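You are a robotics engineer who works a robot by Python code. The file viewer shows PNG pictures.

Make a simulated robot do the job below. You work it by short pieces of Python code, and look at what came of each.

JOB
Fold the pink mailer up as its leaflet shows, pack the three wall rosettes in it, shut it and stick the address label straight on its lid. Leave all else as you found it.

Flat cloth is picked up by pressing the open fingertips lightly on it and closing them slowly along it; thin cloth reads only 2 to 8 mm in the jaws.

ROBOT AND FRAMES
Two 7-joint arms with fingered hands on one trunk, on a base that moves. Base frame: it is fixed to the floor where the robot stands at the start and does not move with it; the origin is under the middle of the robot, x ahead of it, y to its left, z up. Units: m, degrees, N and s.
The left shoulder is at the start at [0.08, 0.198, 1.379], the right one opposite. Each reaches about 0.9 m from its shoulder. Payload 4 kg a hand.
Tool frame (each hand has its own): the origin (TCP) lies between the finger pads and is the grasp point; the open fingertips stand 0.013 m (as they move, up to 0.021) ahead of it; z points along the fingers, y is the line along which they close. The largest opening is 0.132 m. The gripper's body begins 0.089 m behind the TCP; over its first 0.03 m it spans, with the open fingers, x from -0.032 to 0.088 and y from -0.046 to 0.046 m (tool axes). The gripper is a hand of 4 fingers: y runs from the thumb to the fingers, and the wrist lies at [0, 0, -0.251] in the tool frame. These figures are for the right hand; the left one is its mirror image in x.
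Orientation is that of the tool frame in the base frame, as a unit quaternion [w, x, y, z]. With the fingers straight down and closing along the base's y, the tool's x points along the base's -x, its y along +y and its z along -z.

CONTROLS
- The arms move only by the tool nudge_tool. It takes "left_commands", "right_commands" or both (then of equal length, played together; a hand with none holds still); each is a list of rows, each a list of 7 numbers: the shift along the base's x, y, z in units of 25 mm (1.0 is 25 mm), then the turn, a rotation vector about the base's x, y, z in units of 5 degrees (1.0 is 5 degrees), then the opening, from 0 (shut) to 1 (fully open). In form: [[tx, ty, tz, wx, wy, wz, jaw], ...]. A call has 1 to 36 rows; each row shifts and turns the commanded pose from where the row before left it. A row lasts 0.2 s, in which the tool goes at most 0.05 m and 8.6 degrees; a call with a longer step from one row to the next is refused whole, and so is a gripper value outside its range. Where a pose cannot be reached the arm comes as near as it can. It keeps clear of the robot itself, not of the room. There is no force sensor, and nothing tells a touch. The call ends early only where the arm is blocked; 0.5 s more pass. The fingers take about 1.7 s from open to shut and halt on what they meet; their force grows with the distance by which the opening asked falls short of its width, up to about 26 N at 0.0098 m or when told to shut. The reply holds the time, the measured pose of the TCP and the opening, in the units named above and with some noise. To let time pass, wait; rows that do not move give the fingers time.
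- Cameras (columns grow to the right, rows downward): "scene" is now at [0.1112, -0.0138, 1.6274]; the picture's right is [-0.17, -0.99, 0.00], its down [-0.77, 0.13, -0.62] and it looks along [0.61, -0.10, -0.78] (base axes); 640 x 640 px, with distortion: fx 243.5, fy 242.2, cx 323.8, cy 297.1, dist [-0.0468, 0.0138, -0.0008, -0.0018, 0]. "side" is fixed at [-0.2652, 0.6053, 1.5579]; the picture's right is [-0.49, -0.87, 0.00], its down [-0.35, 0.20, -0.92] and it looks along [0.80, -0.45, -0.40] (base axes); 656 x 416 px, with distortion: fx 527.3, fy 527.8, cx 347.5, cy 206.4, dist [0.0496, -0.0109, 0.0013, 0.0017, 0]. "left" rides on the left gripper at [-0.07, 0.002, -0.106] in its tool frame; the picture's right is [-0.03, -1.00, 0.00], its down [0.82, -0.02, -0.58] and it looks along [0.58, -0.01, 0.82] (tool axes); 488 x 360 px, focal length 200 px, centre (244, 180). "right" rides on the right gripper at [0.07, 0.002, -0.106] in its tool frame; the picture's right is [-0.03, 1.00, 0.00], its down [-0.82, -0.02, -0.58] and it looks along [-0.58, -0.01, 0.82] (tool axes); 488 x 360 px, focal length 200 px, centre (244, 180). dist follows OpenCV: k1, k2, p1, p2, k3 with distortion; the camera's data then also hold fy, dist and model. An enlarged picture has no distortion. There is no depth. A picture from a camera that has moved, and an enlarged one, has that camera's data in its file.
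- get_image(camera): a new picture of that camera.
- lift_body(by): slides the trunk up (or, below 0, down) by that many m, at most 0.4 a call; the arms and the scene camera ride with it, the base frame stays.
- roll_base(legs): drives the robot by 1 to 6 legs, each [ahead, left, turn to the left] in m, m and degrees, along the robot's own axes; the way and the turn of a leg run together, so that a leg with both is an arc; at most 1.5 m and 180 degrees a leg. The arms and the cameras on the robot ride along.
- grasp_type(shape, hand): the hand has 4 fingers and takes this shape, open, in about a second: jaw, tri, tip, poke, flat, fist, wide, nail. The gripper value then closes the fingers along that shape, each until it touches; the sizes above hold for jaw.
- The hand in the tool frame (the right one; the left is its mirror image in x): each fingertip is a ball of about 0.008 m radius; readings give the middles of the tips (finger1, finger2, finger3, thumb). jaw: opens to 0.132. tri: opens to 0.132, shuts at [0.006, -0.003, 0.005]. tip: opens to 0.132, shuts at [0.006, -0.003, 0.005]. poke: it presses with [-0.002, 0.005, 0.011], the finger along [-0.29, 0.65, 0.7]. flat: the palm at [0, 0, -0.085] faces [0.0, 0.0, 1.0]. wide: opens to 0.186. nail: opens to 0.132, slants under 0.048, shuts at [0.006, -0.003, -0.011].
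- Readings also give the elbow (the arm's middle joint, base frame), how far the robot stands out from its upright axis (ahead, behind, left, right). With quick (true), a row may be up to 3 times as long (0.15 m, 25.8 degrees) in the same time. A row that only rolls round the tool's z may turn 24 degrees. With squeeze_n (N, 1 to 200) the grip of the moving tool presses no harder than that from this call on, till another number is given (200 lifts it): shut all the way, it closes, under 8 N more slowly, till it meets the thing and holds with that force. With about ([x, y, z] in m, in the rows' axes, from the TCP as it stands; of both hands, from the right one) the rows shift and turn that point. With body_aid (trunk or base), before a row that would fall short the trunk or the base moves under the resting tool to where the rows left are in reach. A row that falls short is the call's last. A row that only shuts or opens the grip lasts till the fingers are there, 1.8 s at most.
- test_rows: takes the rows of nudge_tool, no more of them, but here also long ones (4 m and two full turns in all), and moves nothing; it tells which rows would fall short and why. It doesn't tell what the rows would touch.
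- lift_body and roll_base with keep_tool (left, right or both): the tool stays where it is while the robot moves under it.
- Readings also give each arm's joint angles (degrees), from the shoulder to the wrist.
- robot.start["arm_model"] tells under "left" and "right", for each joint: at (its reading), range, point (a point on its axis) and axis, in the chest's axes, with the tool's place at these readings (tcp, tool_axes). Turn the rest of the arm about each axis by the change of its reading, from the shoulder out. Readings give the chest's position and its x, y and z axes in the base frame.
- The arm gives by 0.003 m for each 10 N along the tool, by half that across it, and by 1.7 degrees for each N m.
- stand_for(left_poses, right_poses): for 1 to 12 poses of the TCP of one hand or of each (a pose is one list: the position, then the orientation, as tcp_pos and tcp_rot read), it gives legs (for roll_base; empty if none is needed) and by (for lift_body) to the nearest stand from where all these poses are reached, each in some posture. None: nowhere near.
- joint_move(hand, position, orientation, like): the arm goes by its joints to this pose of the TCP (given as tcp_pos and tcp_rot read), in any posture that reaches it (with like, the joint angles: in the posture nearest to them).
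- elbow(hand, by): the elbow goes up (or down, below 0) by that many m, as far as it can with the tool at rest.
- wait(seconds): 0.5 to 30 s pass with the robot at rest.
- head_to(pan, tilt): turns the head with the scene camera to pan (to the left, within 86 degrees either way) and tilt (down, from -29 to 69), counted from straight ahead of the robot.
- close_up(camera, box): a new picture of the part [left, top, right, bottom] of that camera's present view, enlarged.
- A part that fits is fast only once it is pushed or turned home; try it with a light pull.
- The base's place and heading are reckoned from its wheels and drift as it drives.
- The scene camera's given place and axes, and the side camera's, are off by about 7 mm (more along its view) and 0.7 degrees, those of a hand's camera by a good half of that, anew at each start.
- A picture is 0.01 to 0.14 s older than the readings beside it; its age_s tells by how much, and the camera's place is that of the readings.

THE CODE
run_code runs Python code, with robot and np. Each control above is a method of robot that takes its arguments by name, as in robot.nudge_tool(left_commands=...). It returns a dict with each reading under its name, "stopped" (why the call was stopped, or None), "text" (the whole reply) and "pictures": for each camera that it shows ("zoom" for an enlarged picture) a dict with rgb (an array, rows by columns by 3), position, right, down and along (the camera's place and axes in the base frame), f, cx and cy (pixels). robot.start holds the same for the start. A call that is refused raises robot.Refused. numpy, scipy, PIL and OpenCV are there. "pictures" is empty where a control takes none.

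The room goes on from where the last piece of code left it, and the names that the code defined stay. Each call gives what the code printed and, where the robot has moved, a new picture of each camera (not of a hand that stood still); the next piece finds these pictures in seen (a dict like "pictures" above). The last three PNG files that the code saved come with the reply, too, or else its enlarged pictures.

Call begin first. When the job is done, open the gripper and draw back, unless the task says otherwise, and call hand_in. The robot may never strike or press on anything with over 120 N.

Request:
begin()

```text
The code runs in /workdir/runs/start0.
t: 0.0
left_tcp_pos: [0.3794, 0.0824, 0.9718]
left_tcp_rot: [0.001, 0.0, 1.0, 0.0]
left_grip_width: 0.1321
left_shape: jaw
left_fingertips: [[-0.0185, 0.0739, 0.0052], [0.0184, 0.074, 0.0046], [0.0185, -0.0743, 0.006], [-0.0183, -0.0732, 0.0049]]
left_joint angles: [-21.1, -34.1, 68.6, 81.8, 111.8, 157.4, -137.1]
left_elbow: [0.1074, 0.1893, 1.1243]
right_tcp_pos: [0.3411, -0.1855, 1.0347]
right_tcp_rot: [0.0, 0.0, 1.0, 0.0]
right_grip_width: 0.1319
right_shape: jaw
right_fingertips: [[0.0181, 0.0745, 0.0043], [-0.0179, 0.0742, 0.0066], [-0.0178, -0.0744, 0.0052], [0.0186, -0.0739, 0.0053]]
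right_joint angles: [-2.6, -61.1, 93.8, 85.3, 105.8, 163.9, 18.4]
right_elbow: [0.0562, -0.1963, 1.1752]
trunk travel left (down, up): [-0.788, 0.052]
robot x, y, heading: [0.0015, -0.0029, 0.1]
stands out: [0.474, 0.275, 0.303, 0.275]
chest position: [0.0007, -0.001, 1.379]
chest axes: [[1.0, 0.0, -0.0009], [0.0, 1.0, 0.0002], [0.0009, -0.0002, 1.0]]
head pan, tilt: [-9.6, 51.4]
at 0 s; pictures: scene, right, left, side
```

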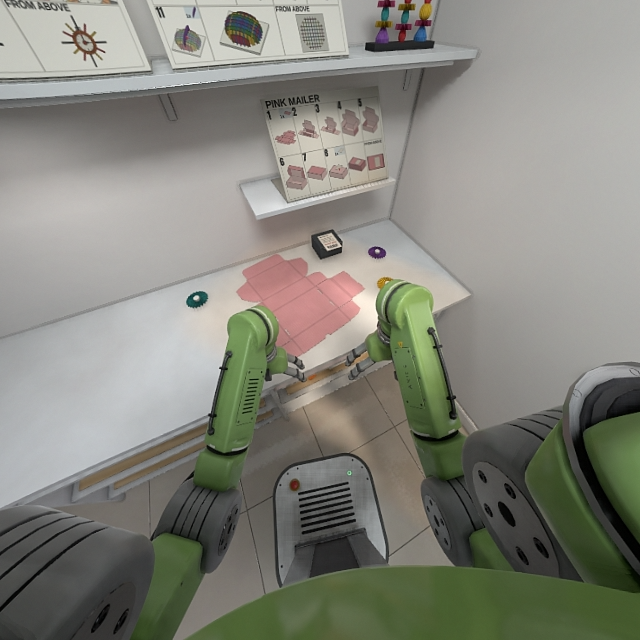

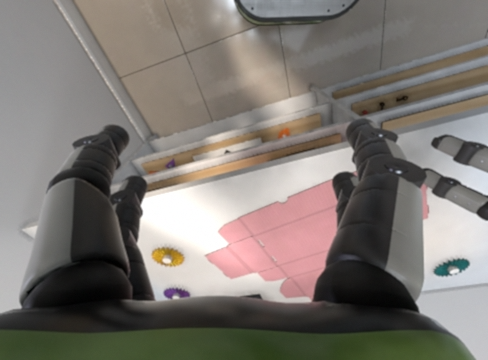

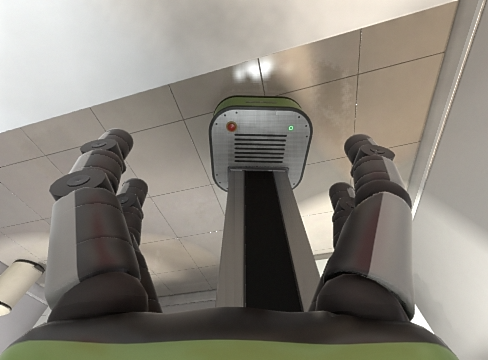

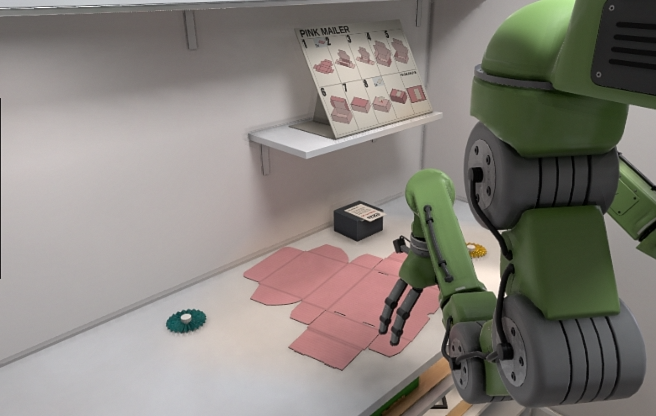

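```python
from PIL import Image
import cv2, time
def save(p,name,scale=1):
    im=Image.fromarray(p['rgb'] if isinstance(p,dict) else p)
    if scale!=1: im=im.resize((int(im.width*scale),int(im.height*scale)),Image.LANCZOS)
    im.save(name)
print(robot.start.keys())
r=robot.close_up(camera='scene',box=[255,80,400,210])
print(r['text'])
save(r['pictures']['zoom'],'a.png')
r=robot.close_up(camera='side',box=[285,10,445,145])
save(r['pictures']['zoom'],'b.png')
r=robot.close_up(camera='scene',box=[225,220,405,380])
save(r['pictures']['zoom'],'c.png')
print(robot.start['arm_model'])
```

```text
dict_keys(['stopped', 'text', 't', 'left_tcp_pos', 'left_tcp_rot', 'left_grip_width', 'left_shape', 'left_fingertips', 'left_joint angles', 'left_elbow', 'right_tcp_pos', 'right_tcp_rot', 'right_grip_width', 'right_shape', 'right_fingertips', 'right_joint angles', 'right_elbow', 'trunk travel left (down, up)', 'robot x, y, heading', 'stands out', 'chest position', 'chest axes', 'head pan, tilt', 'pictures', 'arm_model'])
4.28 times; it has an f, cx and cy of its own
{'left': {'at': [-21.07, -34.15, 68.63, 81.76, 111.79, 157.39, -137.13], 'range': [[-107.0, 107.0], [-66.0, 124.0], [-26.0, 95.0], [2.0, 147.0], [-164.0, 164.0], [-164.0, 164.0], [-172.0, 172.0]], 'point': [[0.0787, 0.1978, 0.1002], [0.0788, 0.1978, 0.0002], [-0.0091, 0.2317, -0.1389], [0.1075, 0.1868, -0.2568], [0.204, 0.1496, -0.2459], [0.3776, 0.0827, -0.1539], [0.3777, 0.0827, -0.2239]], 'axis': [[-0.0009, 0.0002, 1.0], [-0.3595, -0.9331, -0.0001], [-0.3595, -0.9331, -0.0001], [-0.3595, -0.9331, -0.0001], [-0.8365, 0.3223, -0.4431], [-0.6353, 0.5892, 0.4992], [-0.0011, 0.0004, 1.0]], 'slides': [False, False, False, False, False, False, False], 'tcp': [0.3779, 0.0826, -0.4053], 'tool_axes': [[-1.0, -0.0002, -0.0011],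 [-0.0002, 1.0, -0.0004], [0.0011, -0.0004, -1.0]]}, 'right': {'at': [-2.58, -61.05, 93.84, 85.26, 105.83, 163.87, 18.4], 'range': [[-107.0, 107.0], [-66.0, 124.0], [-26.0, 95.0], [2.0, 147.0], [-164.0, 164.0], [-164.0, 164.0], [-172.0, 172.0]], 'point': [[0.0787, -0.1972, 0.1003], [0.0788, -0.1973, 0.0002], [-0.068, -0.2039, -0.0812], [0.0532, -0.1984, -0.2027], [0.1562, -0.1938, -0.1885], [0.3391, -0.1856, -0.0908], [0.3391, -0.1856, -0.1608]], 'axis': [[0.0009, -0.0002, -1.0], [0.0449, -0.999, 0.0002], [0.0449, -0.999, 0.0002], [0.0449, -0.999, 0.0002], [0.8812, 0.0397, 0.471], [0.8222, 0.2732, -0.4994], [0.001, -0.0001, -1.0]], 'slides': [False, False, False, False, False, False, False], 'tcp': [0.3393, -0.1856, -0.3421], 'tool_axes': [[-1.0, 0.0001, -0.001], [0.0001, 1.0, -0.0001], [0.001, -0.0001, -1.0]]}}
at 0 s; pictures: a.png, b.png, c.png
```

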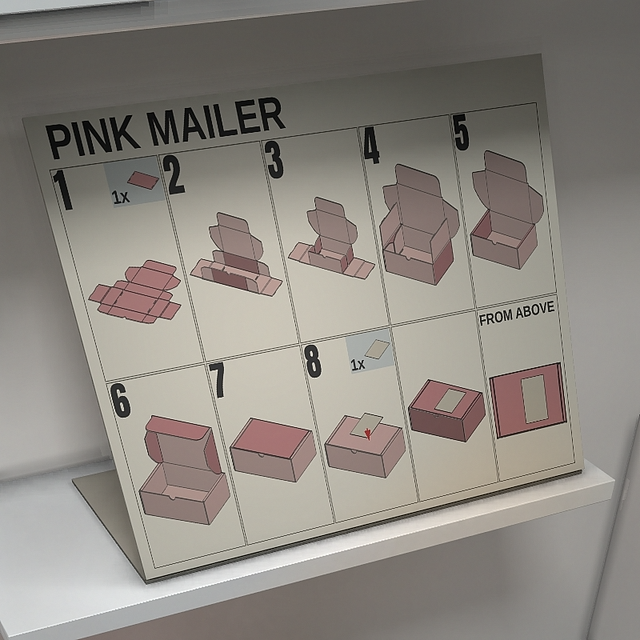

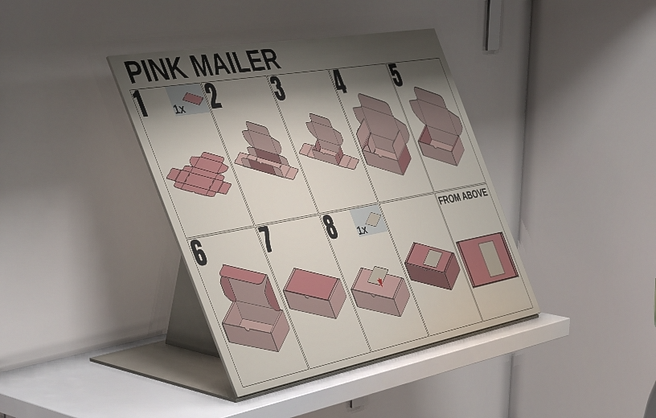

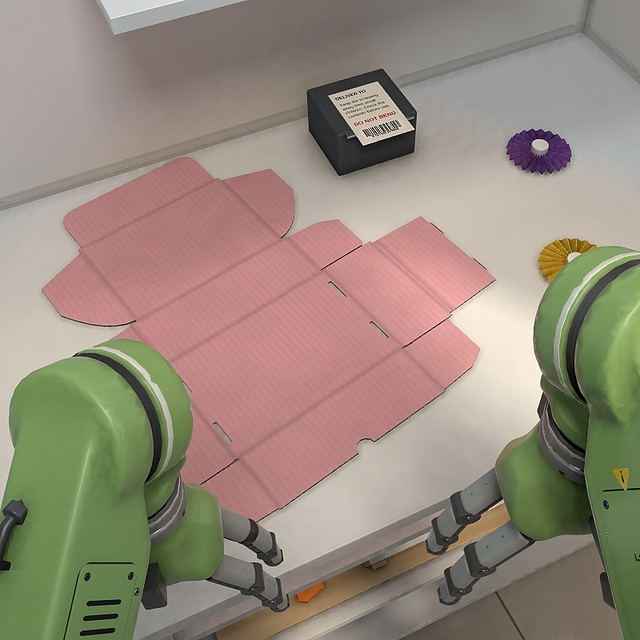

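```python
ims=[]
for i,b in enumerate([[268,110,318,160],[305,105,355,155],[340,98,390,148]]):
    r=robot.close_up(camera='scene',box=b)
    print(r['text'])
    save(r['pictures']['zoom'],'abc'[i]+'.png',1.5)
```

```text
12.10 times; it has an f, cx and cy of its own
12.07 times; it has an f, cx and cy of its own
11.95 times; it has an f, cx and cy of its own
at 0 s; pictures: a.png, b.png, c.png
```

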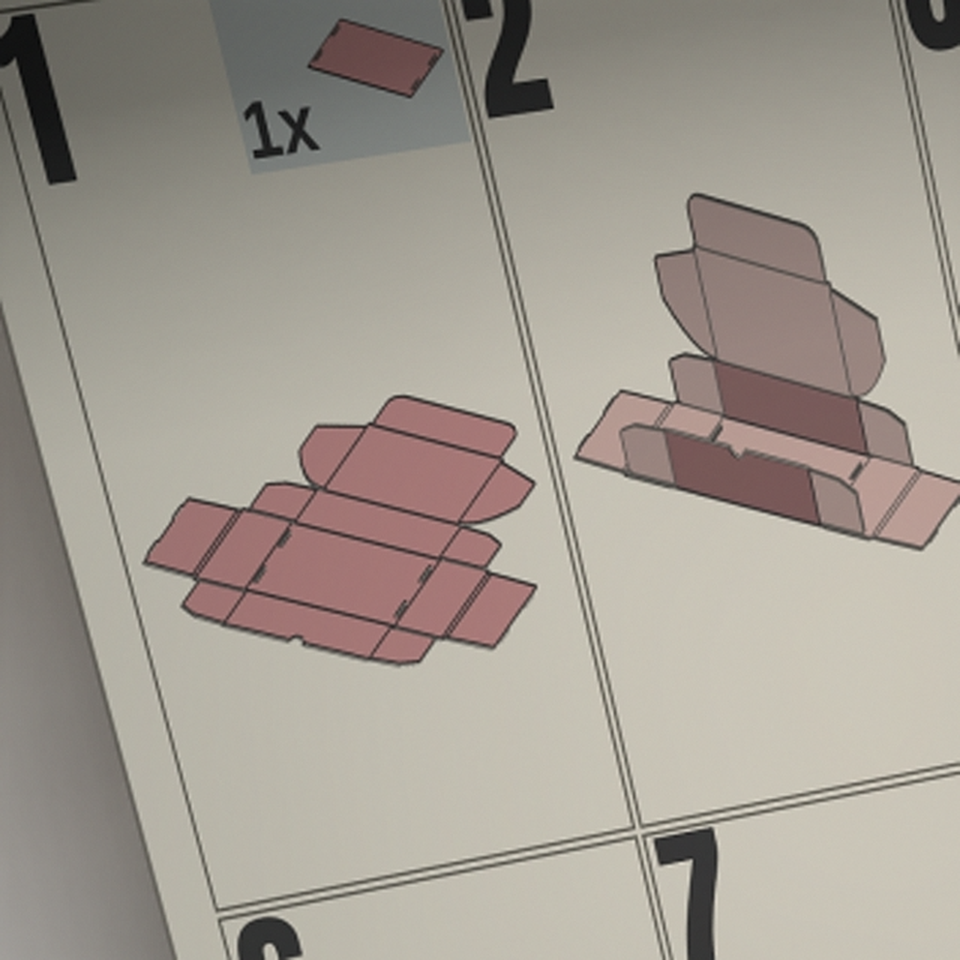

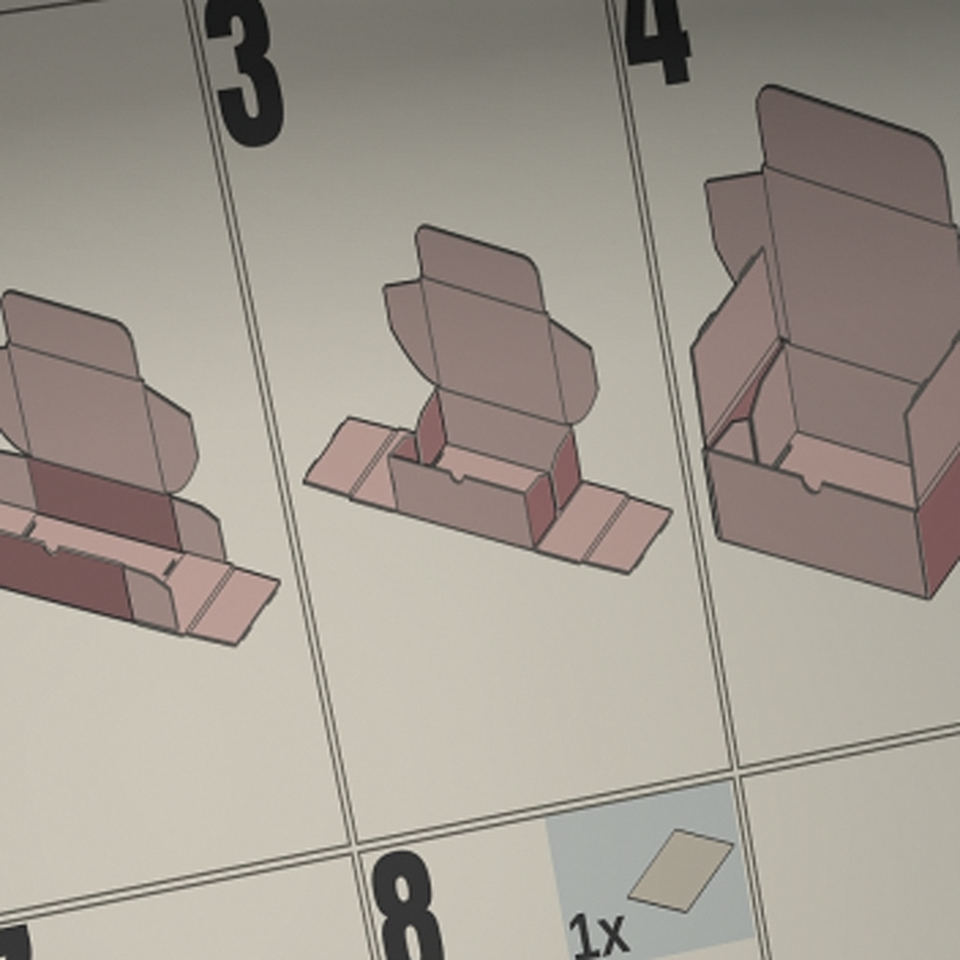

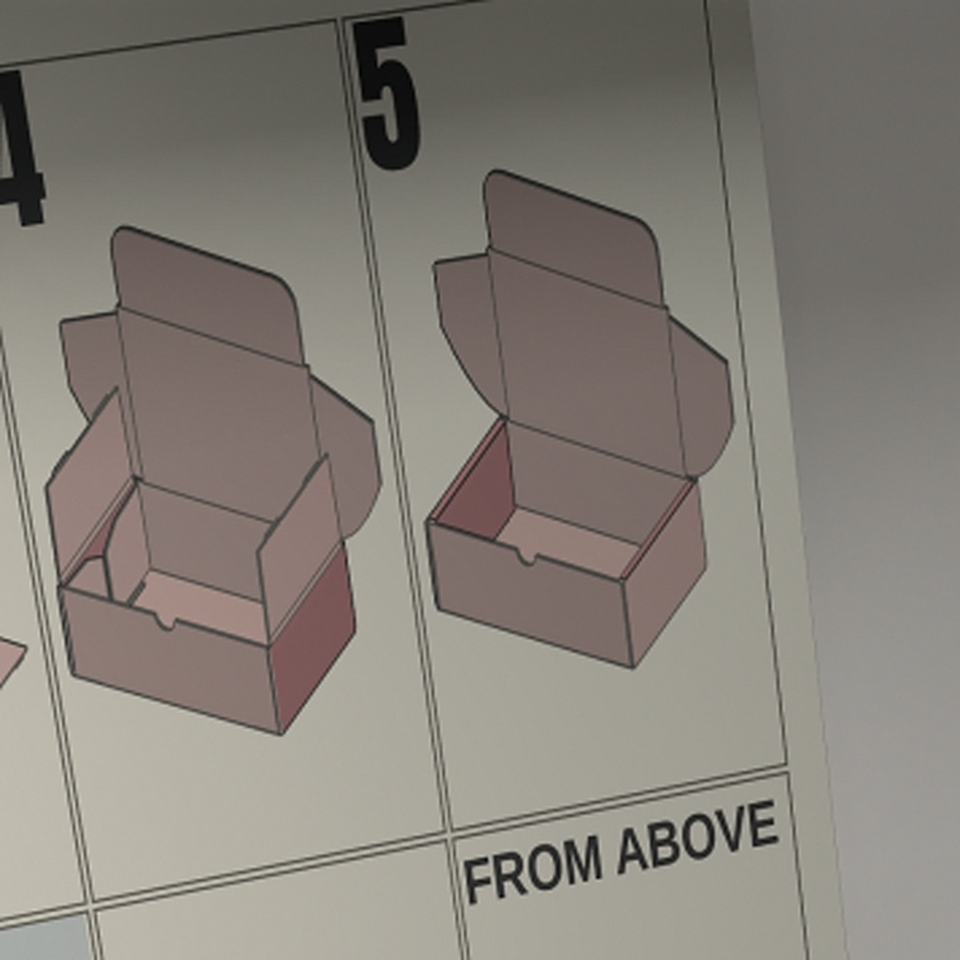

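```python
for i,b in enumerate([[276,152,326,202],[310,146,360,196],[342,138,392,188]]):
    r=robot.close_up(camera='scene',box=b)
    print(r['text'])
    save(r['pictures']['zoom'],'abc'[i]+'.png',1.5)
```

```text
12.33 times; it has an f, cx and cy of its own
12.26 times; it has an f, cx and cy of its own
12.16 times; it has an f, cx and cy of its own
at 0 s; pictures: a.png, b.png, c.png
```

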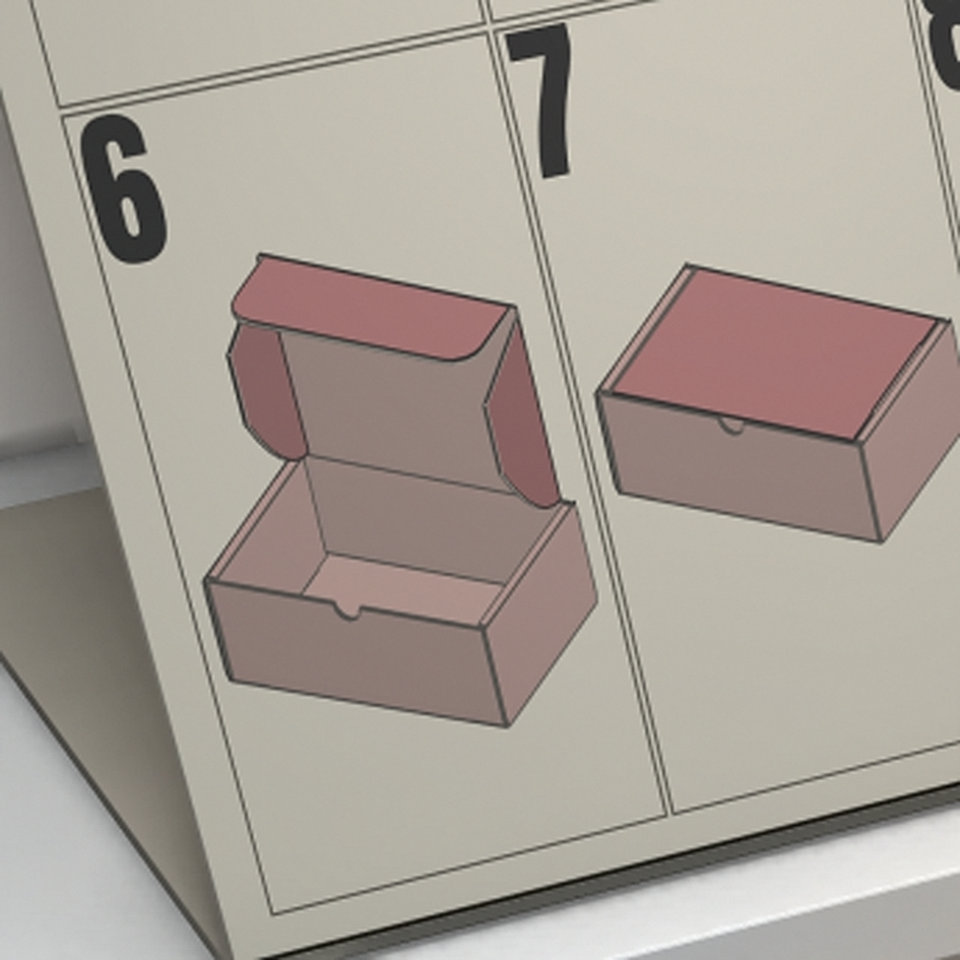

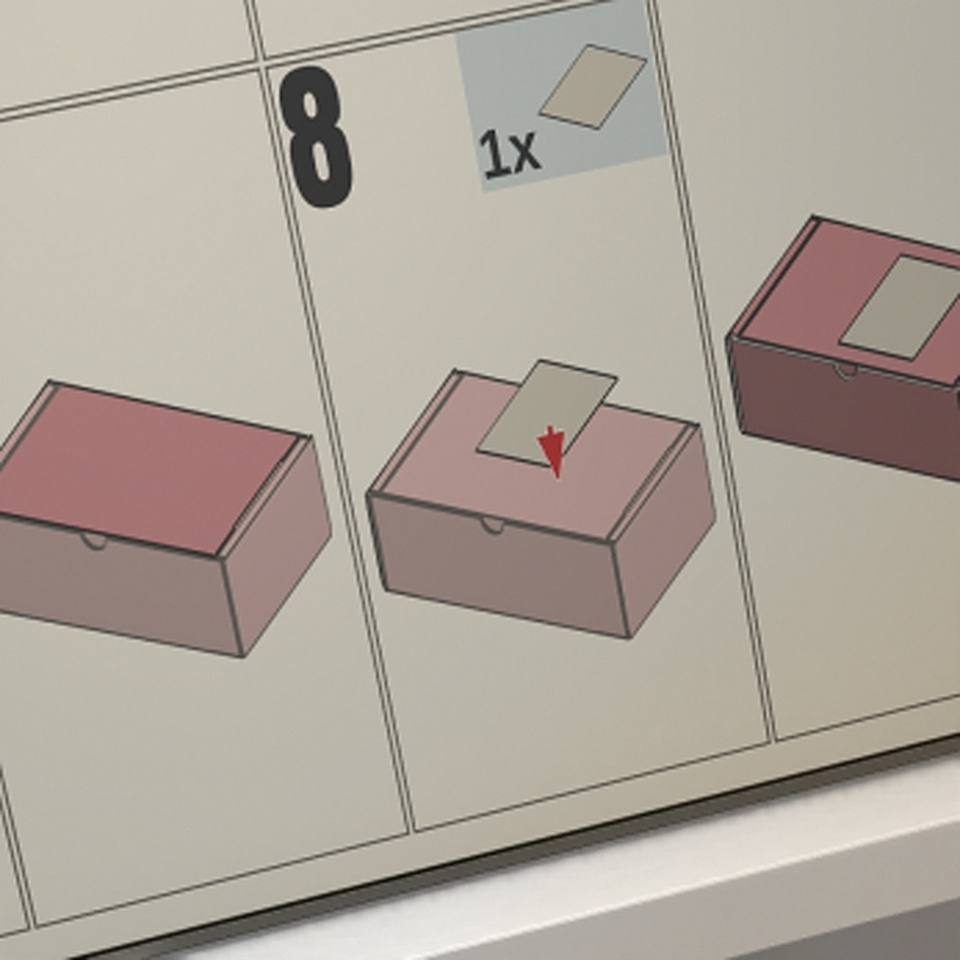

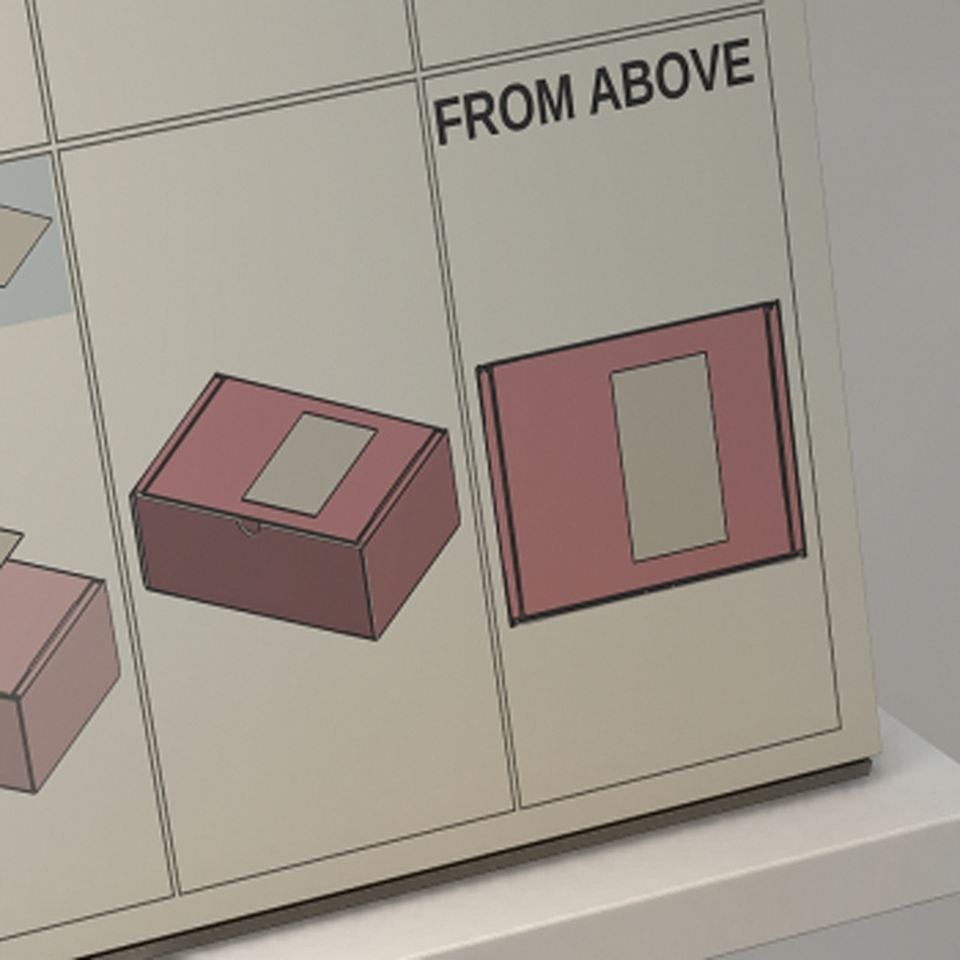

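```python
from scipy.spatial.transform import Rotation as Rot
np.set_printoptions(precision=4,suppress=True,linewidth=150)
for k,p in robot.start['pictures'].items():
    print(k,{a:(b if a!='rgb' else b.shape) for a,b in p.items()})
def camR(p): return np.array([p['right'],p['down'],p['along']],float)
def ray(p,uv):
    u,v=uv
    fx=p['f'];fy=p.get('fy',fx)
    if p.get('dist') is not None:
        K=np.array([[fx,0,p['cx']],[0,fy,p['cy']],[0,0,1]])
        x,y=cv2.undistortPoints(np.array([[[u,v]]],float),K,np.array(p['dist'],float))[0,0]
    else: x,y=(u-p['cx'])/fx,(v-p['cy'])/fy
    d=camR(p).T@np.array([x,y,1.]); return np.array(p['position'],float),d/np.linalg.norm(d)
def proj(p,X):
    X=np.atleast_2d(np.array(X,float)); c=(X-np.array(p['position']))@camR(p).T
    fx=p['f'];fy=p.get('fy',fx)
    x=c[:,0]/c[:,2];y=c[:,1]/c[:,2]
    if p.get('dist') is not None:
        k1,k2,p1,p2,k3=p['dist'];r2=x*x+y*y;s=1+k1*r2+k2*r2**2+k3*r2**3
        x,y=x*s+2*p1*x*y+p2*(r2+2*x*x),y*s+p1*(r2+2*y*y)+2*p2*x*y
    return np.stack([fx*x+p['cx'],fy*y+p['cy']],1)
def onz(p,uv,z):
    o,d=ray(p,uv); return o+d*(z-o[2])/d[2]
def tri(*obs):
    A=np.zeros((3,3));b=np.zeros(3);rs=[ray(p,uv) for p,uv in obs]
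    for o,d in rs:
        M=np.eye(3)-np.outer(d,d);A+=M;b+=M@o
    X=np.linalg.solve(A,b)
    return X,[round(float(np.linalg.norm(np.cross(X-o,d))),4) for o,d in rs]
zs=robot.close_up(camera='scene',box=[225,220,405,380])['pictures']['zoom']
zd=robot.close_up(camera='side',box=[225,190,455,380])['pictures']['zoom']
print({a:(b if a!='rgb' else b.shape) for a,b in zs.items()})
print({a:(b if a!='rgb' else b.shape) for a,b in zd.items()})
save(zs,'a.png',1.5);save(zd,'b.png',1.5)
```

```text
scene {'position': array([ 0.1112, -0.0138,  1.6274]), 'right': array([-0.1668, -0.986 ,  0.    ]), 'down': array([-0.7707,  0.1304, -0.6237]), 'along': array([ 0.615 , -0.104 , -0.7817]), 'f': 243.5, 'cx': 323.8, 'cy': 297.1, 'fy': 242.2, 'dist': array([-0.0468,  0.0138, -0.0008, -0.0018,  0.    ]), 'model': 'radial', 'age_s': 0.019, 'rgb': (640, 640, 3)}
right {'position': array([ 0.2735, -0.1837,  1.1414]), 'right': array([ 0.0244,  0.9997, -0.0017]), 'down': array([ 0.8164, -0.019 ,  0.5771]), 'along': array([ 0.577 , -0.0155, -0.8167]), 'f': 200.5, 'cx': 244.0, 'cy': 180.0, 'age_s': 0.047, 'rgb': (360, 488, 3)}
left {'position': array([0.45  , 0.0841, 1.0786]), 'right': array([ 0.0257, -0.9997, -0.0001]), 'down': array([-0.8155, -0.021 ,  0.5783]), 'along': array([-0.5781, -0.0148, -0.8158]), 'f': 200.5, 'cx': 244.0, 'cy': 180.0, 'age_s': 0.036, 'rgb': (360, 488, 3)}
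side {'position': array([-0.2652,  0.6053,  1.5579]), 'right': array([-0.492 , -0.8706,  0.    ]), 'down': array([-0.3487,  0.197 , -0.9163]), 'along': array([ 0.7977, -0.4508, -0.4005]), 'f': 527.3, 'cx': 347.5, 'cy': 206.4, 'fy': 527.8, 'dist': array([ 0.0496, -0.0109,  0.0013,  0.0017,  0.    ]), 'model': 'radial', 'age_s': 0.112, 'rgb': (416, 656, 3)}
{'position': array([ 0.1112, -0.0138,  1.6274]), 'right': array([-0.1668, -0.986 ,  0.    ]), 'down': array([-0.7707,  0.1304, -0.6237]), 'along': array([ 0.615 , -0.104 , -0.7817]), 'f': 855.7, 'cx': 350.9, 'cy': 309.1, 'age_s': 0.019, 'rgb': (640, 640, 3)}
{'position': array([-0.2652,  0.6053,  1.5579]), 'right': array([-0.492 , -0.8706,  0.    ]), 'down': array([-0.3487,  0.197 , -0.9163]), 'along': array([ 0.7977, -0.4508, -0.4005]), 'f': 1167.8, 'cx': 344.7, 'cy': 36.2, 'age_s': 0.112, 'rgb': (418, 656, 3)}
at 0 s; pictures: a.png, b.png
```

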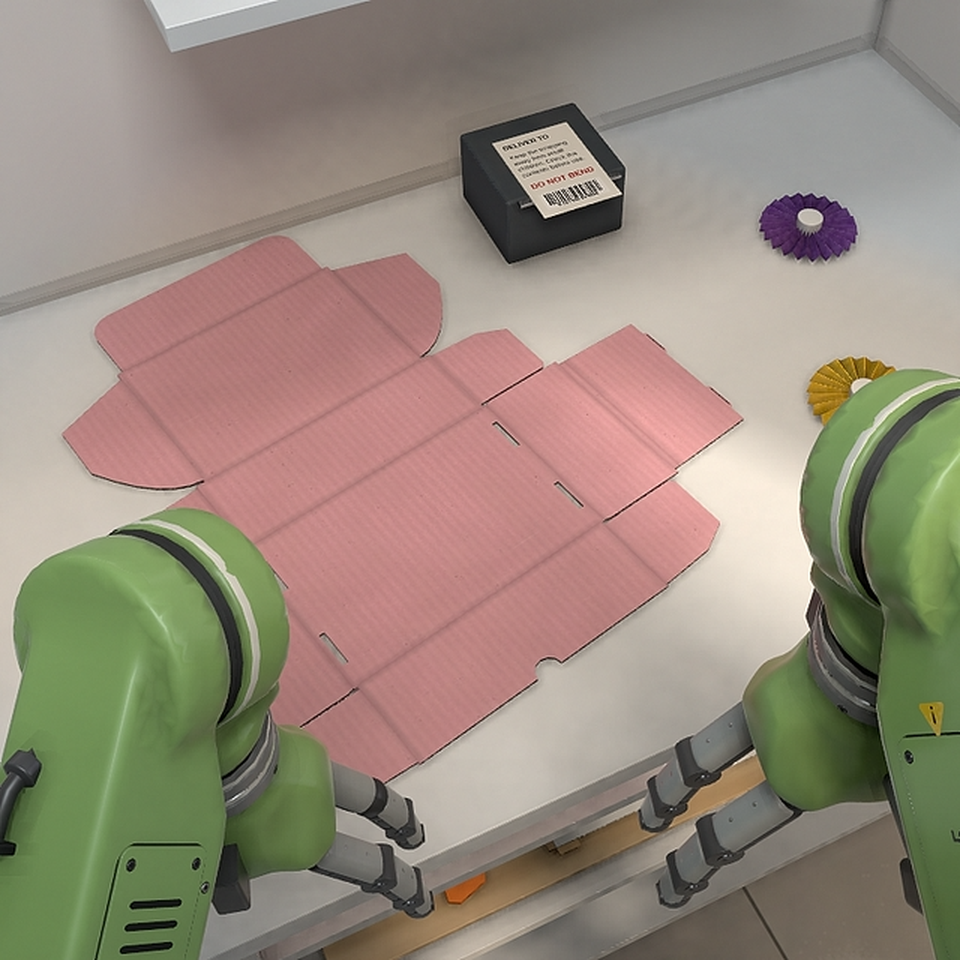

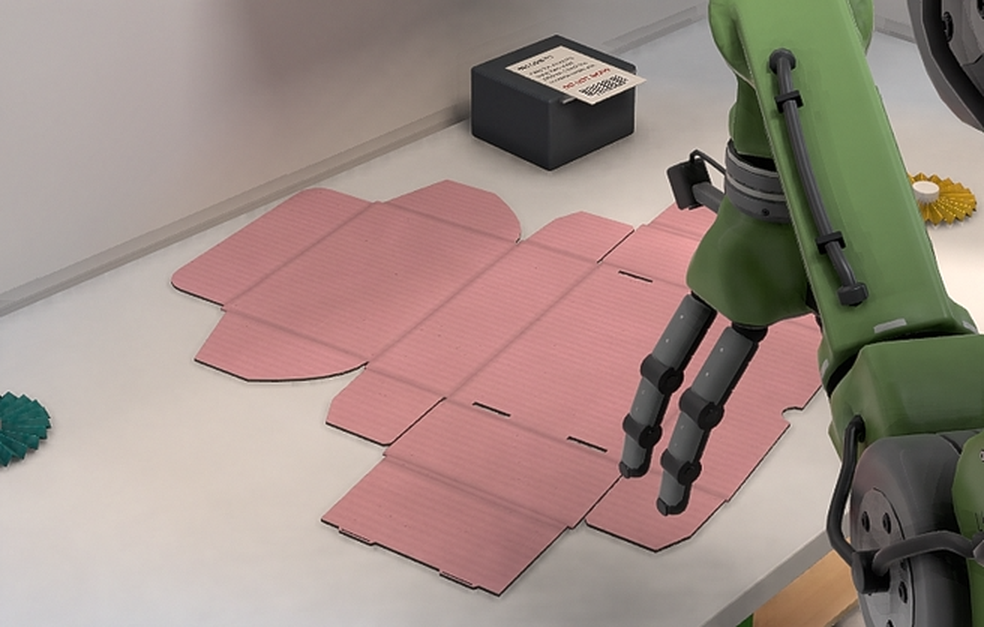

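```python
pairs={'wingL_tip':((62,435),(195,360)),'wingR_tip':((407,253),(447,180)),'tuckL':((118,375),(222,309)),'tuckR':((331,269),(384,202)),
'lidhL':((203,482),(367,362)),'lidhR':((423,356),(519,241)),'earBR':((542,365),(634,227)),'baseBR':((483,405),(598,262)),
'slot':((505,434),(635,277)),'slotL':((333,647),(587,444)),'boxfront':((509,263),(551,170)),'boxtop':((573,103),(558,35)),'label_fl':((545,219),(590,104)),'label_fr':((622,193),(645,80)),'label_br':((567,122),(561,46)),'label_bl':((491,144),(505,67))}
for k,(a,b) in pairs.items():
    print(k,*tri((zs,np.array(a)/1.5),(zd,np.array(b)/1.5)))
s0=robot.start['pictures']['scene']
for n,uv in dict(tblcornerFR=(471,294),tblBR=(389,219),tblF=(100,463),tblB=(0,338),teal=(197,299),purple=(377,252),yellow=(385,283)).items():
    print(n,onz(s0,uv,0.78))
```

```text
wingL_tip [0.8611 0.2566 0.7955] [0.0005, 0.0005]
wingR_tip [ 1.0411 -0.056   0.7909] [0.0016, 0.0016]
tuckL [0.9226 0.2116 0.7952] [0.0011, 0.0011]
tuckR [1.026  0.017  0.7946] [0.0023, 0.0023]
lidhL [0.7926 0.1407 0.7944] [0.0007, 0.0007]
lidhR [ 0.9012 -0.0549  0.7945] [0.0011, 0.0011]
earBR [ 0.8744 -0.1575  0.7931] [0.0009, 0.0009]
baseBR [ 0.8393 -0.0989  0.7913] [0.0001, 0.0001]
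slot [ 0.8031 -0.1127  0.7916] [0.0004, 0.0004]
slotL [0.6191 0.047  0.7942] [0.0007, 0.0007]
boxfront [ 1.0089 -0.1501  0.7923] [0.0021, 0.0021]
boxtop [ 1.1443 -0.2365  0.8647] [0.0034, 0.0034]
label_fl [ 0.9859 -0.1791  0.8632] [0.0007, 0.0007]
label_fr [ 1.0103 -0.2556  0.8615] [0.0015, 0.0015]
label_br [ 1.118  -0.2251  0.864 ] [0.0024, 0.0024]
label_bl [ 1.0925 -0.147   0.8677] [0.002, 0.002]
tblcornerFR [ 0.6829 -0.795   0.78  ]
tblBR [ 1.312  -0.6182  0.78  ]
tblF [0.2667 0.6268 0.78  ]
tblB [0.7841 1.1961 0.78  ]
teal [0.8612 0.4334 0.78  ]
purple [ 1.0317 -0.4532  0.78  ]
yellow [ 0.8138 -0.4237  0.78  ]
at 0 s; pictures: none, as the robot has not moved
```

```python
def q2R(q): return Rot.from_quat([q[1],q[2],q[3],q[0]])
def R2q(R):
    x,y,z,w=R.as_quat(); return [float(w),float(x),float(y),float(z)]
S={'last':robot.start}
CMD={h:dict(p=np.array(robot.start[h+'_tcp_pos']),R=q2R(robot.start[h+'_tcp_rot']),g=1.0) for h in('left','right')}
def upd(r,sync=()):
    S['last']=r
    for h in sync:
        CMD[h]['p']=np.array(r[h+'_tcp_pos']);CMD[h]['R']=q2R(r[h+'_tcp_rot'])
    return r
def rep(r=None,hands=('left','right')):
    r=r or S['last']
    for h in hands:
        p=np.array(r[h+'_tcp_pos']);R=q2R(r[h+'_tcp_rot'])
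        print(h,'p',p,'err mm',np.round((p-CMD[h]['p'])*1000,1),'deg',np.round(np.degrees((R*CMD[h]['R'].inv()).as_rotvec()),1),'w',r[h+'_grip_width'],'J',r[h+'_joint angles'])
    print('t',r['t'],'stopped',r['stopped'],'chest',r['chest position'])
def mkrows(h,wps,step=0.03,astep=7.5,ns=None):
    # wps: list of (p,R,g) ; None keeps
    p,R,g=CMD[h]['p'],CMD[h]['R'],CMD[h]['g'];rows=[];cnt=[];poses=[]
    for i,(p2,R2,g2) in enumerate(wps):
        p2=p if p2 is None else np.array(p2,float);R2=R if R2 is None else R2;g2=g if g2 is None else g2
        rv=np.degrees((R2*R.inv()).as_rotvec())
        n=max(1,int(np.ceil(np.linalg.norm(p2-p)/step-1e-6)),int(np.ceil(np.linalg.norm(rv)/astep-1e-6)))
        if ns is not None: n=ns[i]
        for k in range(n):
            rows.append([*map(float,(p2-p)/n/0.025),*map(float,rv/n/5),float(g2)])
            poses.append((p+(p2-p)*(k+1)/n,Rot.from_rotvec(np.radians(rv*(k+1)/n))*R,g2))
        cnt.append(n);p,R,g=p2,R2,g2
    return rows,cnt,poses
def move(left=None,right=None,step=0.03,astep=7.5,test=False,quiet=False,**kw):
    W={h:w for h,w in(('left',left),('right',right)) if w is not None}
    ns=None
    if len(W)==2:
        n=max(len(left),len(right))
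        for h in W: W[h]=list(W[h])+[(None,None,None)]*(n-len(W[h]))
        ns=np.max([mkrows(h,W[h],step,astep)[1] for h in W],axis=0)
    M={h:mkrows(h,W[h],step,astep,ns) for h in W}
    N=len(next(iter(M.values()))[0])
    if test:
        M2={h:mkrows(h,W[h],10,1000) for h in W}
        r=robot.test_rows(**{h+'_commands':(M[h][0] if N<=36 else M2[h][0]) for h in M});print(r['text']);return r
    for i in range(0,N,36):
        r=robot.nudge_tool(**{h+'_commands':M[h][0][i:i+36] for h in M},**kw)
        S['last']=r
        if r['stopped']:
            print('STOPPED',r['stopped']);print(r['text'][:600]);upd(r,list(M))
            for h in M: CMD[h]['g']=M[h][2][min(i+35,N-1)][2]
            break
        for h in M:
            p,R,g=M[h][2][min(i+35,N-1)];CMD[h].update(p=p,R=R,g=g)
    if not quiet: rep(r,list(M))
    return r
r=move(left=[([0.30,0.33,1.08],None,None)],right=[([0.30,-0.33,1.08],None,None)])
print(r['text'])
```

```text
left p [0.3546 0.1578 1.0043] err mm [  54.6 -172.2  -75.7] deg [0.  0.1 0. ] w 0.1321 J [-8.2, -50.4, 80.4, 85.0, 115.0, 153.8, -146.8]
right p [ 0.3325 -0.2145  1.0432] err mm [ 32.5 115.5 -36.8] deg [ 0.  -0.3  0. ] w 0.1319 J [3.8, -60.6, 88.7, 90.4, 105.9, 163.8, 12.1]
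t 1.7 stopped None chest [0.001, -0.0001, 1.3945]
t: 1.7
left_tcp_pos: [0.3546, 0.1578, 1.0043]
left_tcp_rot: [0.0, 0.0, 1.0, 0.0]
left_grip_width: 0.1321
left_shape: jaw
left_fingertips: [[-0.0185, 0.0739, 0.0052], [0.0184, 0.074, 0.0046], [0.0185, -0.0743, 0.006], [-0.0183, -0.0732, 0.0049]]
left_joint angles: [-8.2, -50.4, 80.4, 85.0, 115.0, 153.8, -146.8]
left_elbow: [0.0667, 0.1999, 1.1624]
right_tcp_pos: [0.3325, -0.2145, 1.0432]
right_tcp_rot: [0.003, 0.0, 1.0, 0.0]
right_grip_width: 0.1319
right_shape: jaw
right_fingertips: [[0.0181, 0.0745, 0.0043], [-0.0179, 0.0742, 0.0066], [-0.0178, -0.0744, 0.0052], [0.0186, -0.0739, 0.0053]]
right_joint angles: [3.8, -60.6, 88.7, 90.4, 105.9, 163.8, 12.1]
right_elbow: [0.0448, -0.1936, 1.1805]
right hand out of reach, approached as far as the arm can: row 3 (row 3: joint 2, 3, 6 at its end (1 is at the shoulder); short by 0.017 m and 0.0 degrees)
left joints allow a turn about the tool's z of: [30.0, -320.0]
right joints allow a turn about the tool's z of: [160.0, -180.0]
trunk travel left (down, up): [-0.788, 0.052]
robot x, y, heading: [0.0015, -0.0029, 0.1]
stands out: [0.45, 0.275, 0.275, 0.297]
chest position: [0.001, -0.0001, 1.3945]
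chest axes: [[1.0, 0.0, -0.0006], [0.0, 1.0, 0.0], [0.0006, 0.0, 1.0]]
head pan, tilt: [-9.6, 51.4]
at 2 s; pictures: scene, right, left, side
```

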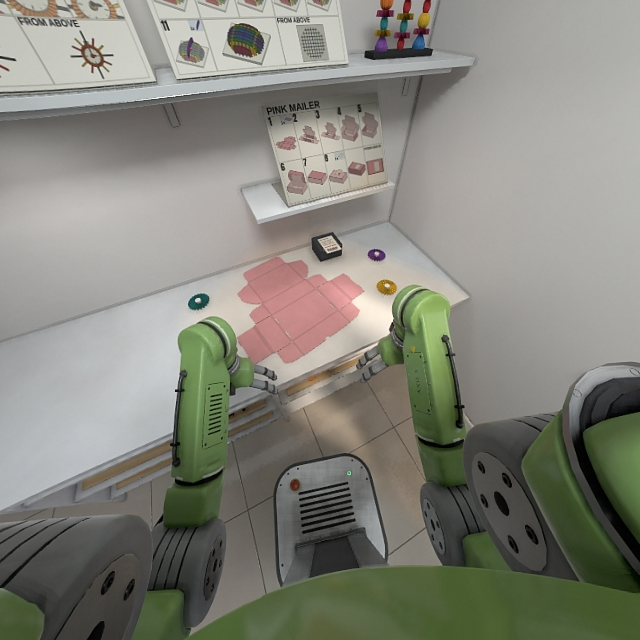

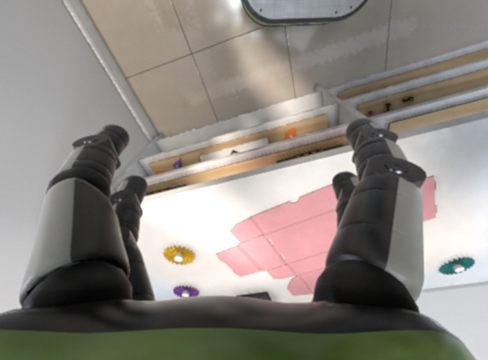

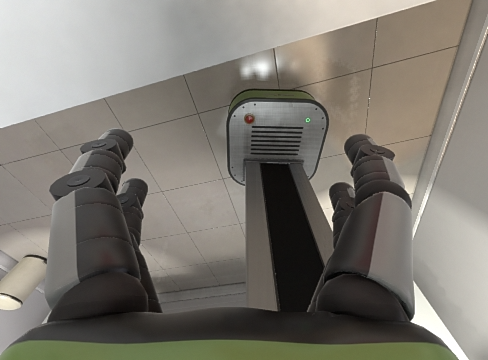

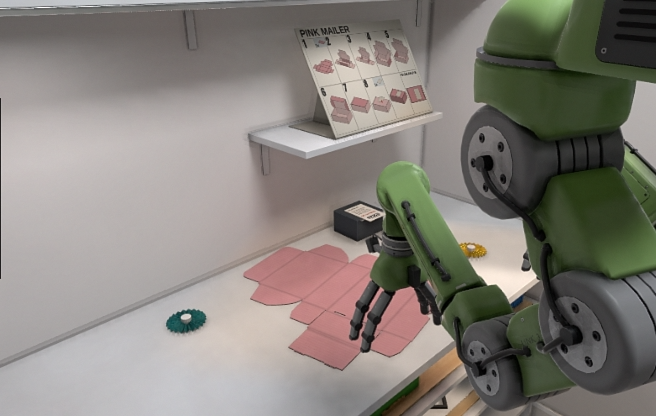

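```python
upd(S['last'],['left','right'])
def ortho(p,z,org,ang,xr,yr,res=0.0006,grid=0.05):
    # box frame: X to the right, Y to the back ; ang = heading of Y (deg)
    a=np.radians(ang);ey=np.array([np.cos(a),np.sin(a),0]);ex=np.array([np.sin(a),-np.cos(a),0])
    xs=np.arange(xr[0],xr[1],res);ys=np.arange(yr[1],yr[0],-res)
    XX,YY=np.meshgrid(xs,ys)
    P=np.array([org[0],org[1],z])+XX[...,None]*ex+YY[...,None]*ey
    uv=proj(p,P.reshape(-1,3)).reshape(*XX.shape,2).astype(np.float32)
    im=cv2.remap(p['rgb'],uv[...,0],uv[...,1],cv2.INTER_CUBIC)
    im=np.ascontiguousarray(im)
    if grid:
        for gx in np.arange(np.ceil(xr[0]/grid),xr[1]/grid)*grid:
            c=int(round((gx-xr[0])/res));cv2.line(im,(c,0),(c,12),(0,0,255),1);cv2.putText(im,'%d'%round(gx*1000),(c+2,22),0,0.4,(0,0,255),1)
            for gy in np.arange(np.ceil(yr[0]/grid),yr[1]/grid)*grid:
                rr=int(round((yr[1]-gy)/res));cv2.drawMarker(im,(c,rr),(0,0,255),cv2.MARKER_CROSS,5,1)
        for gy in np.arange(np.ceil(yr[0]/grid),yr[1]/grid)*grid:
            rr=int(round((yr[1]-gy)/res));cv2.putText(im,'%d'%round(gy*1000),(2,rr-2),0,0.4,(0,0,255),1)
    return im
zs=robot.close_up(camera='scene',box=[228,240,372,384])['pictures']['zoom']
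save(zs,'a.png',1.5)
save(ortho(zs,0.793,(0.735,-0.02),29,(-0.33,0.33),(-0.22,0.42)),'b.png')
AM=robot.start['arm_model']
def fk(h,q,full=False):
    m=AM[h];T=np.eye(4);pts=[]
    for i in range(7):
        ax=np.array(m['axis'][i]);ax=ax/np.linalg.norm(ax);pt=np.array(m['point'][i])
        pts.append(T[:3,:3]@pt+T[:3,3])
        Rm=Rot.from_rotvec(ax*np.radians(q[i]-m['at'][i])).as_matrix()
        Ti=np.eye(4);Ti[:3,:3]=Rm;Ti[:3,3]=pt-Rm@pt;T=T@Ti
    p=T[:3,:3]@np.array(m['tcp'])+T[:3,3];R=T[:3,:3]@np.array(m['tool_axes']).T
    return (p,R,np.array(pts)) if full else (p,R)
for h in('left','right'):
    print(fk(h,S['last'][h+'_joint angles'])[0]+S['last']['chest position'],S['last'][h+'_tcp_pos'])
    print(fk(h,[0,0,0,0,0,0,0],True))
```

```text
[0.3548 0.1578 1.0054] [0.3546, 0.1578, 1.0043]
(array([ 0.0796,  0.1976, -0.8923]), array([[-0.    ,  1.    ,  0.0011],
       [ 1.    ,  0.    , -0.0002],
       [-0.0002,  0.0011, -1.    ]]), array([[ 0.0787,  0.1978,  0.1002],
       [ 0.0788,  0.1978,  0.0002],
       [ 0.0789,  0.1978, -0.1678],
       [ 0.1152,  0.1978, -0.3357],
       [ 0.0792,  0.1977, -0.4333],
       [ 0.0794,  0.1976, -0.6409],
       [ 0.0794,  0.1976, -0.7109]]))
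[ 0.3315 -0.2141  1.044 ] [0.3325, -0.2145, 1.0432]
(array([ 0.0796, -0.1974, -0.8921]), array([[-0.    ,  1.    ,  0.0009],
       [ 1.    ,  0.    , -0.0002],
       [-0.0002,  0.0009, -1.    ]]), array([[ 0.0787, -0.1972,  0.1003],
       [ 0.0788, -0.1973,  0.0002],
       [ 0.0789, -0.1973, -0.1678],
       [ 0.1151, -0.1973, -0.3356],
       [ 0.0791, -0.1973, -0.4333],
       [ 0.0794, -0.1974, -0.6408],
       [ 0.0795, -0.1973, -0.7108]]))
at 2 s; pictures: a.png, b.png
```

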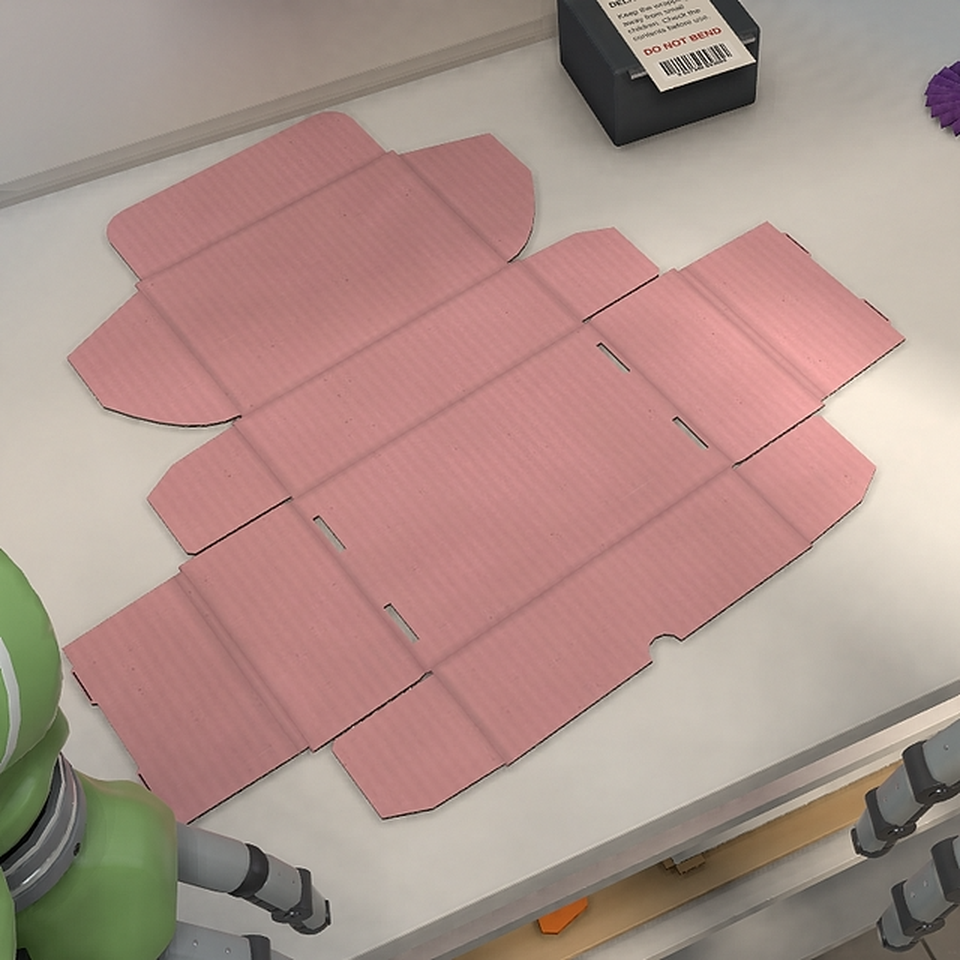

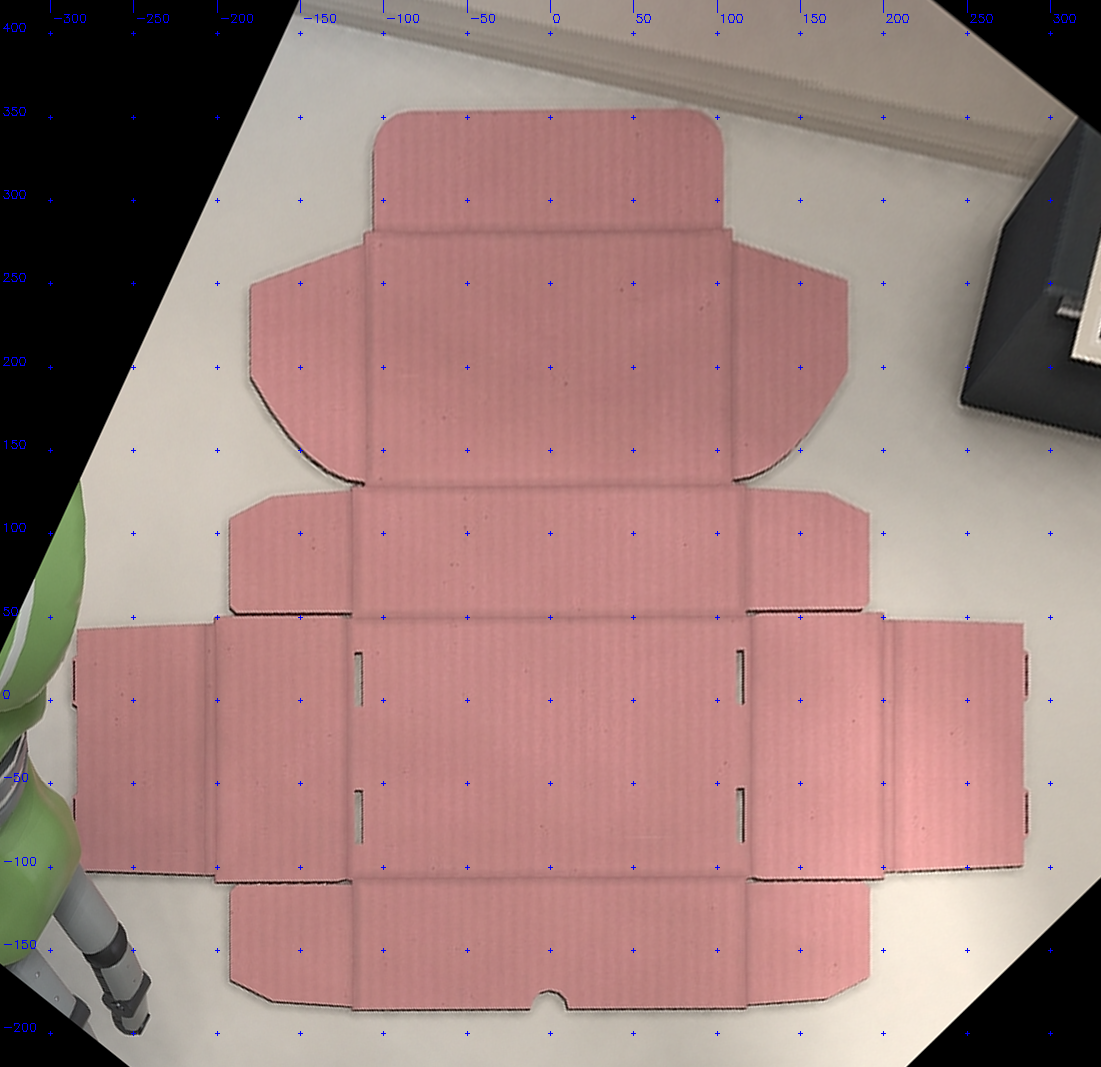

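```python
from scipy.optimize import least_squares
_AX={h:np.array([np.array(a)/np.linalg.norm(a) for a in AM[h]['axis']]) for h in AM}
_PT={h:np.array(AM[h]['point']) for h in AM}
def rodr(a,t):
    K=np.array([[0,-a[2],a[1]],[a[2],0,-a[0]],[-a[1],a[0],0]]);return np.eye(3)+np.sin(t)*K+(1-np.cos(t))*K@K
def fkj(h,q):
    m=AM[h];R=np.eye(3);t=np.zeros(3);P=[];A=[]
    for i in range(7):
        pt=_PT[h][i];P.append(R@pt+t);A.append(R@_AX[h][i])
        Rm=rodr(_AX[h][i],np.radians(q[i]-m['at'][i]));t=R@(pt-Rm@pt)+t;R=R@Rm
    p=R@np.array(m['tcp'])+t;Rt=R@np.array(m['tool_axes']).T
    P=np.array(P);A=np.array(A)
    J=np.vstack([np.cross(A,p-P).T,A.T])
    return p,Rt,J,P
def rvec(M):
    v=np.array([M[2,1]-M[1,2],M[0,2]-M[2,0],M[1,0]-M[0,1]])/2;s=np.linalg.norm(v);c=(np.trace(M)-1)/2
    return v*np.arctan2(s,c)/s if s>1e-9 else v
def ik(h,p,R,q0,it=60,marg=2):
    rg=np.array(AM[h]['range']);lo=rg[:,0]+marg;hi=rg[:,1]-marg
    q=np.clip(np.array(q0,float),lo,hi);Wt=np.array([1,1,1,.25,.25,.25])
    for k in range(it):
        pp,RR,J,_=fkj(h,q);e=np.r_[p-pp,rvec(R@RR.T)]*Wt
        if np.linalg.norm(e)<5e-4: return q,True
        J=J*Wt[:,None];free=np.ones(7,bool)
        for _ in range(3):
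            Jf=J*free;dq=np.degrees(Jf.T@np.linalg.solve(Jf@Jf.T+2e-4*np.eye(6),e))
            bad=((q<=lo)&(dq<0))|((q>=hi)&(dq>0))
            if not bad.any():break
            free&=~bad
        m=np.abs(dq).max()
        if m>25:dq*=25/m
        q=np.clip(q+dq,lo,hi)
    return q,False
DOWN=Rot.from_quat([0,1,0,0])
import time
t0=time.time()
for h in ['right']:
  for dz in (-0.35,-0.45,-0.55):
    print(h,'tcp z rel chest',dz)
    for x in np.arange(0.75,0.2,-0.05):
        print('%.2f'%x,''.join('#' if ik(h,np.array([x,y,dz]),DOWN.as_matrix(),AM[h]['at'])[1] else '.' for y in np.arange(0.3,-0.61,-0.05)))
print(time.time()-t0)
sc=seen['scene'];sd=seen['side']
print('shelf FL top',tri((sc,(257,221)),(sd,(306,153))),'shelf FR',tri((sc,(396,183)),(sd,(442,113))),'BL',tri((sc,(241,186)),(sd,(249,134))))
for uv in [(469,298),(100,467),(390,222),(0,342),(300,377)]: print(onz(sc,uv,0.79))
```

```text
right tcp z rel chest -0.35
0.75 ...................
0.70 .......#######.....
0.65 .....###########...
0.60 ...###############.
0.55 ..#################
0.50 .##################
0.45 ###################
0.40 ###################
0.35 ###################
0.30 ########....#######
0.25 #######.......#####
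right tcp z rel chest -0.45
0.75 ...................
0.70 ...................
0.65 ......#########....
0.60 ....#############..
0.55 ..################.
0.50 .##################
0.45 .##################
0.40 ###################
0.35 ###################
0.30 ###################
0.25 ###################
right tcp z rel chest -0.55
0.75 ...................
0.70 ...................
0.65 .........###.......
0.60 ......#########....
0.55 ....#############..
0.50 ...###############.
0.45 ..#################
0.40 .##################
0.35 ###################
0.30 ###################
0.25 ###################
3.621135950088501
shelf FL top (array([0.8525, 0.09  , 1.164 ]), [0.0008, 0.0008]) shelf FR (array([ 1.046 , -0.4807,  1.1553]), [0.0038, 0.0038]) BL (array([1.0947, 0.151 , 1.1662]), [0.0074, 0.0074])
[ 0.667  -0.7789  0.79  ]
[0.2572 0.6279 0.79  ]
[ 1.2904 -0.6183  0.79  ]
[0.7686 1.1933 0.79  ]
[0.4355 0.0175 0.79  ]
at 2 s; pictures: none, as the robot has not moved
```

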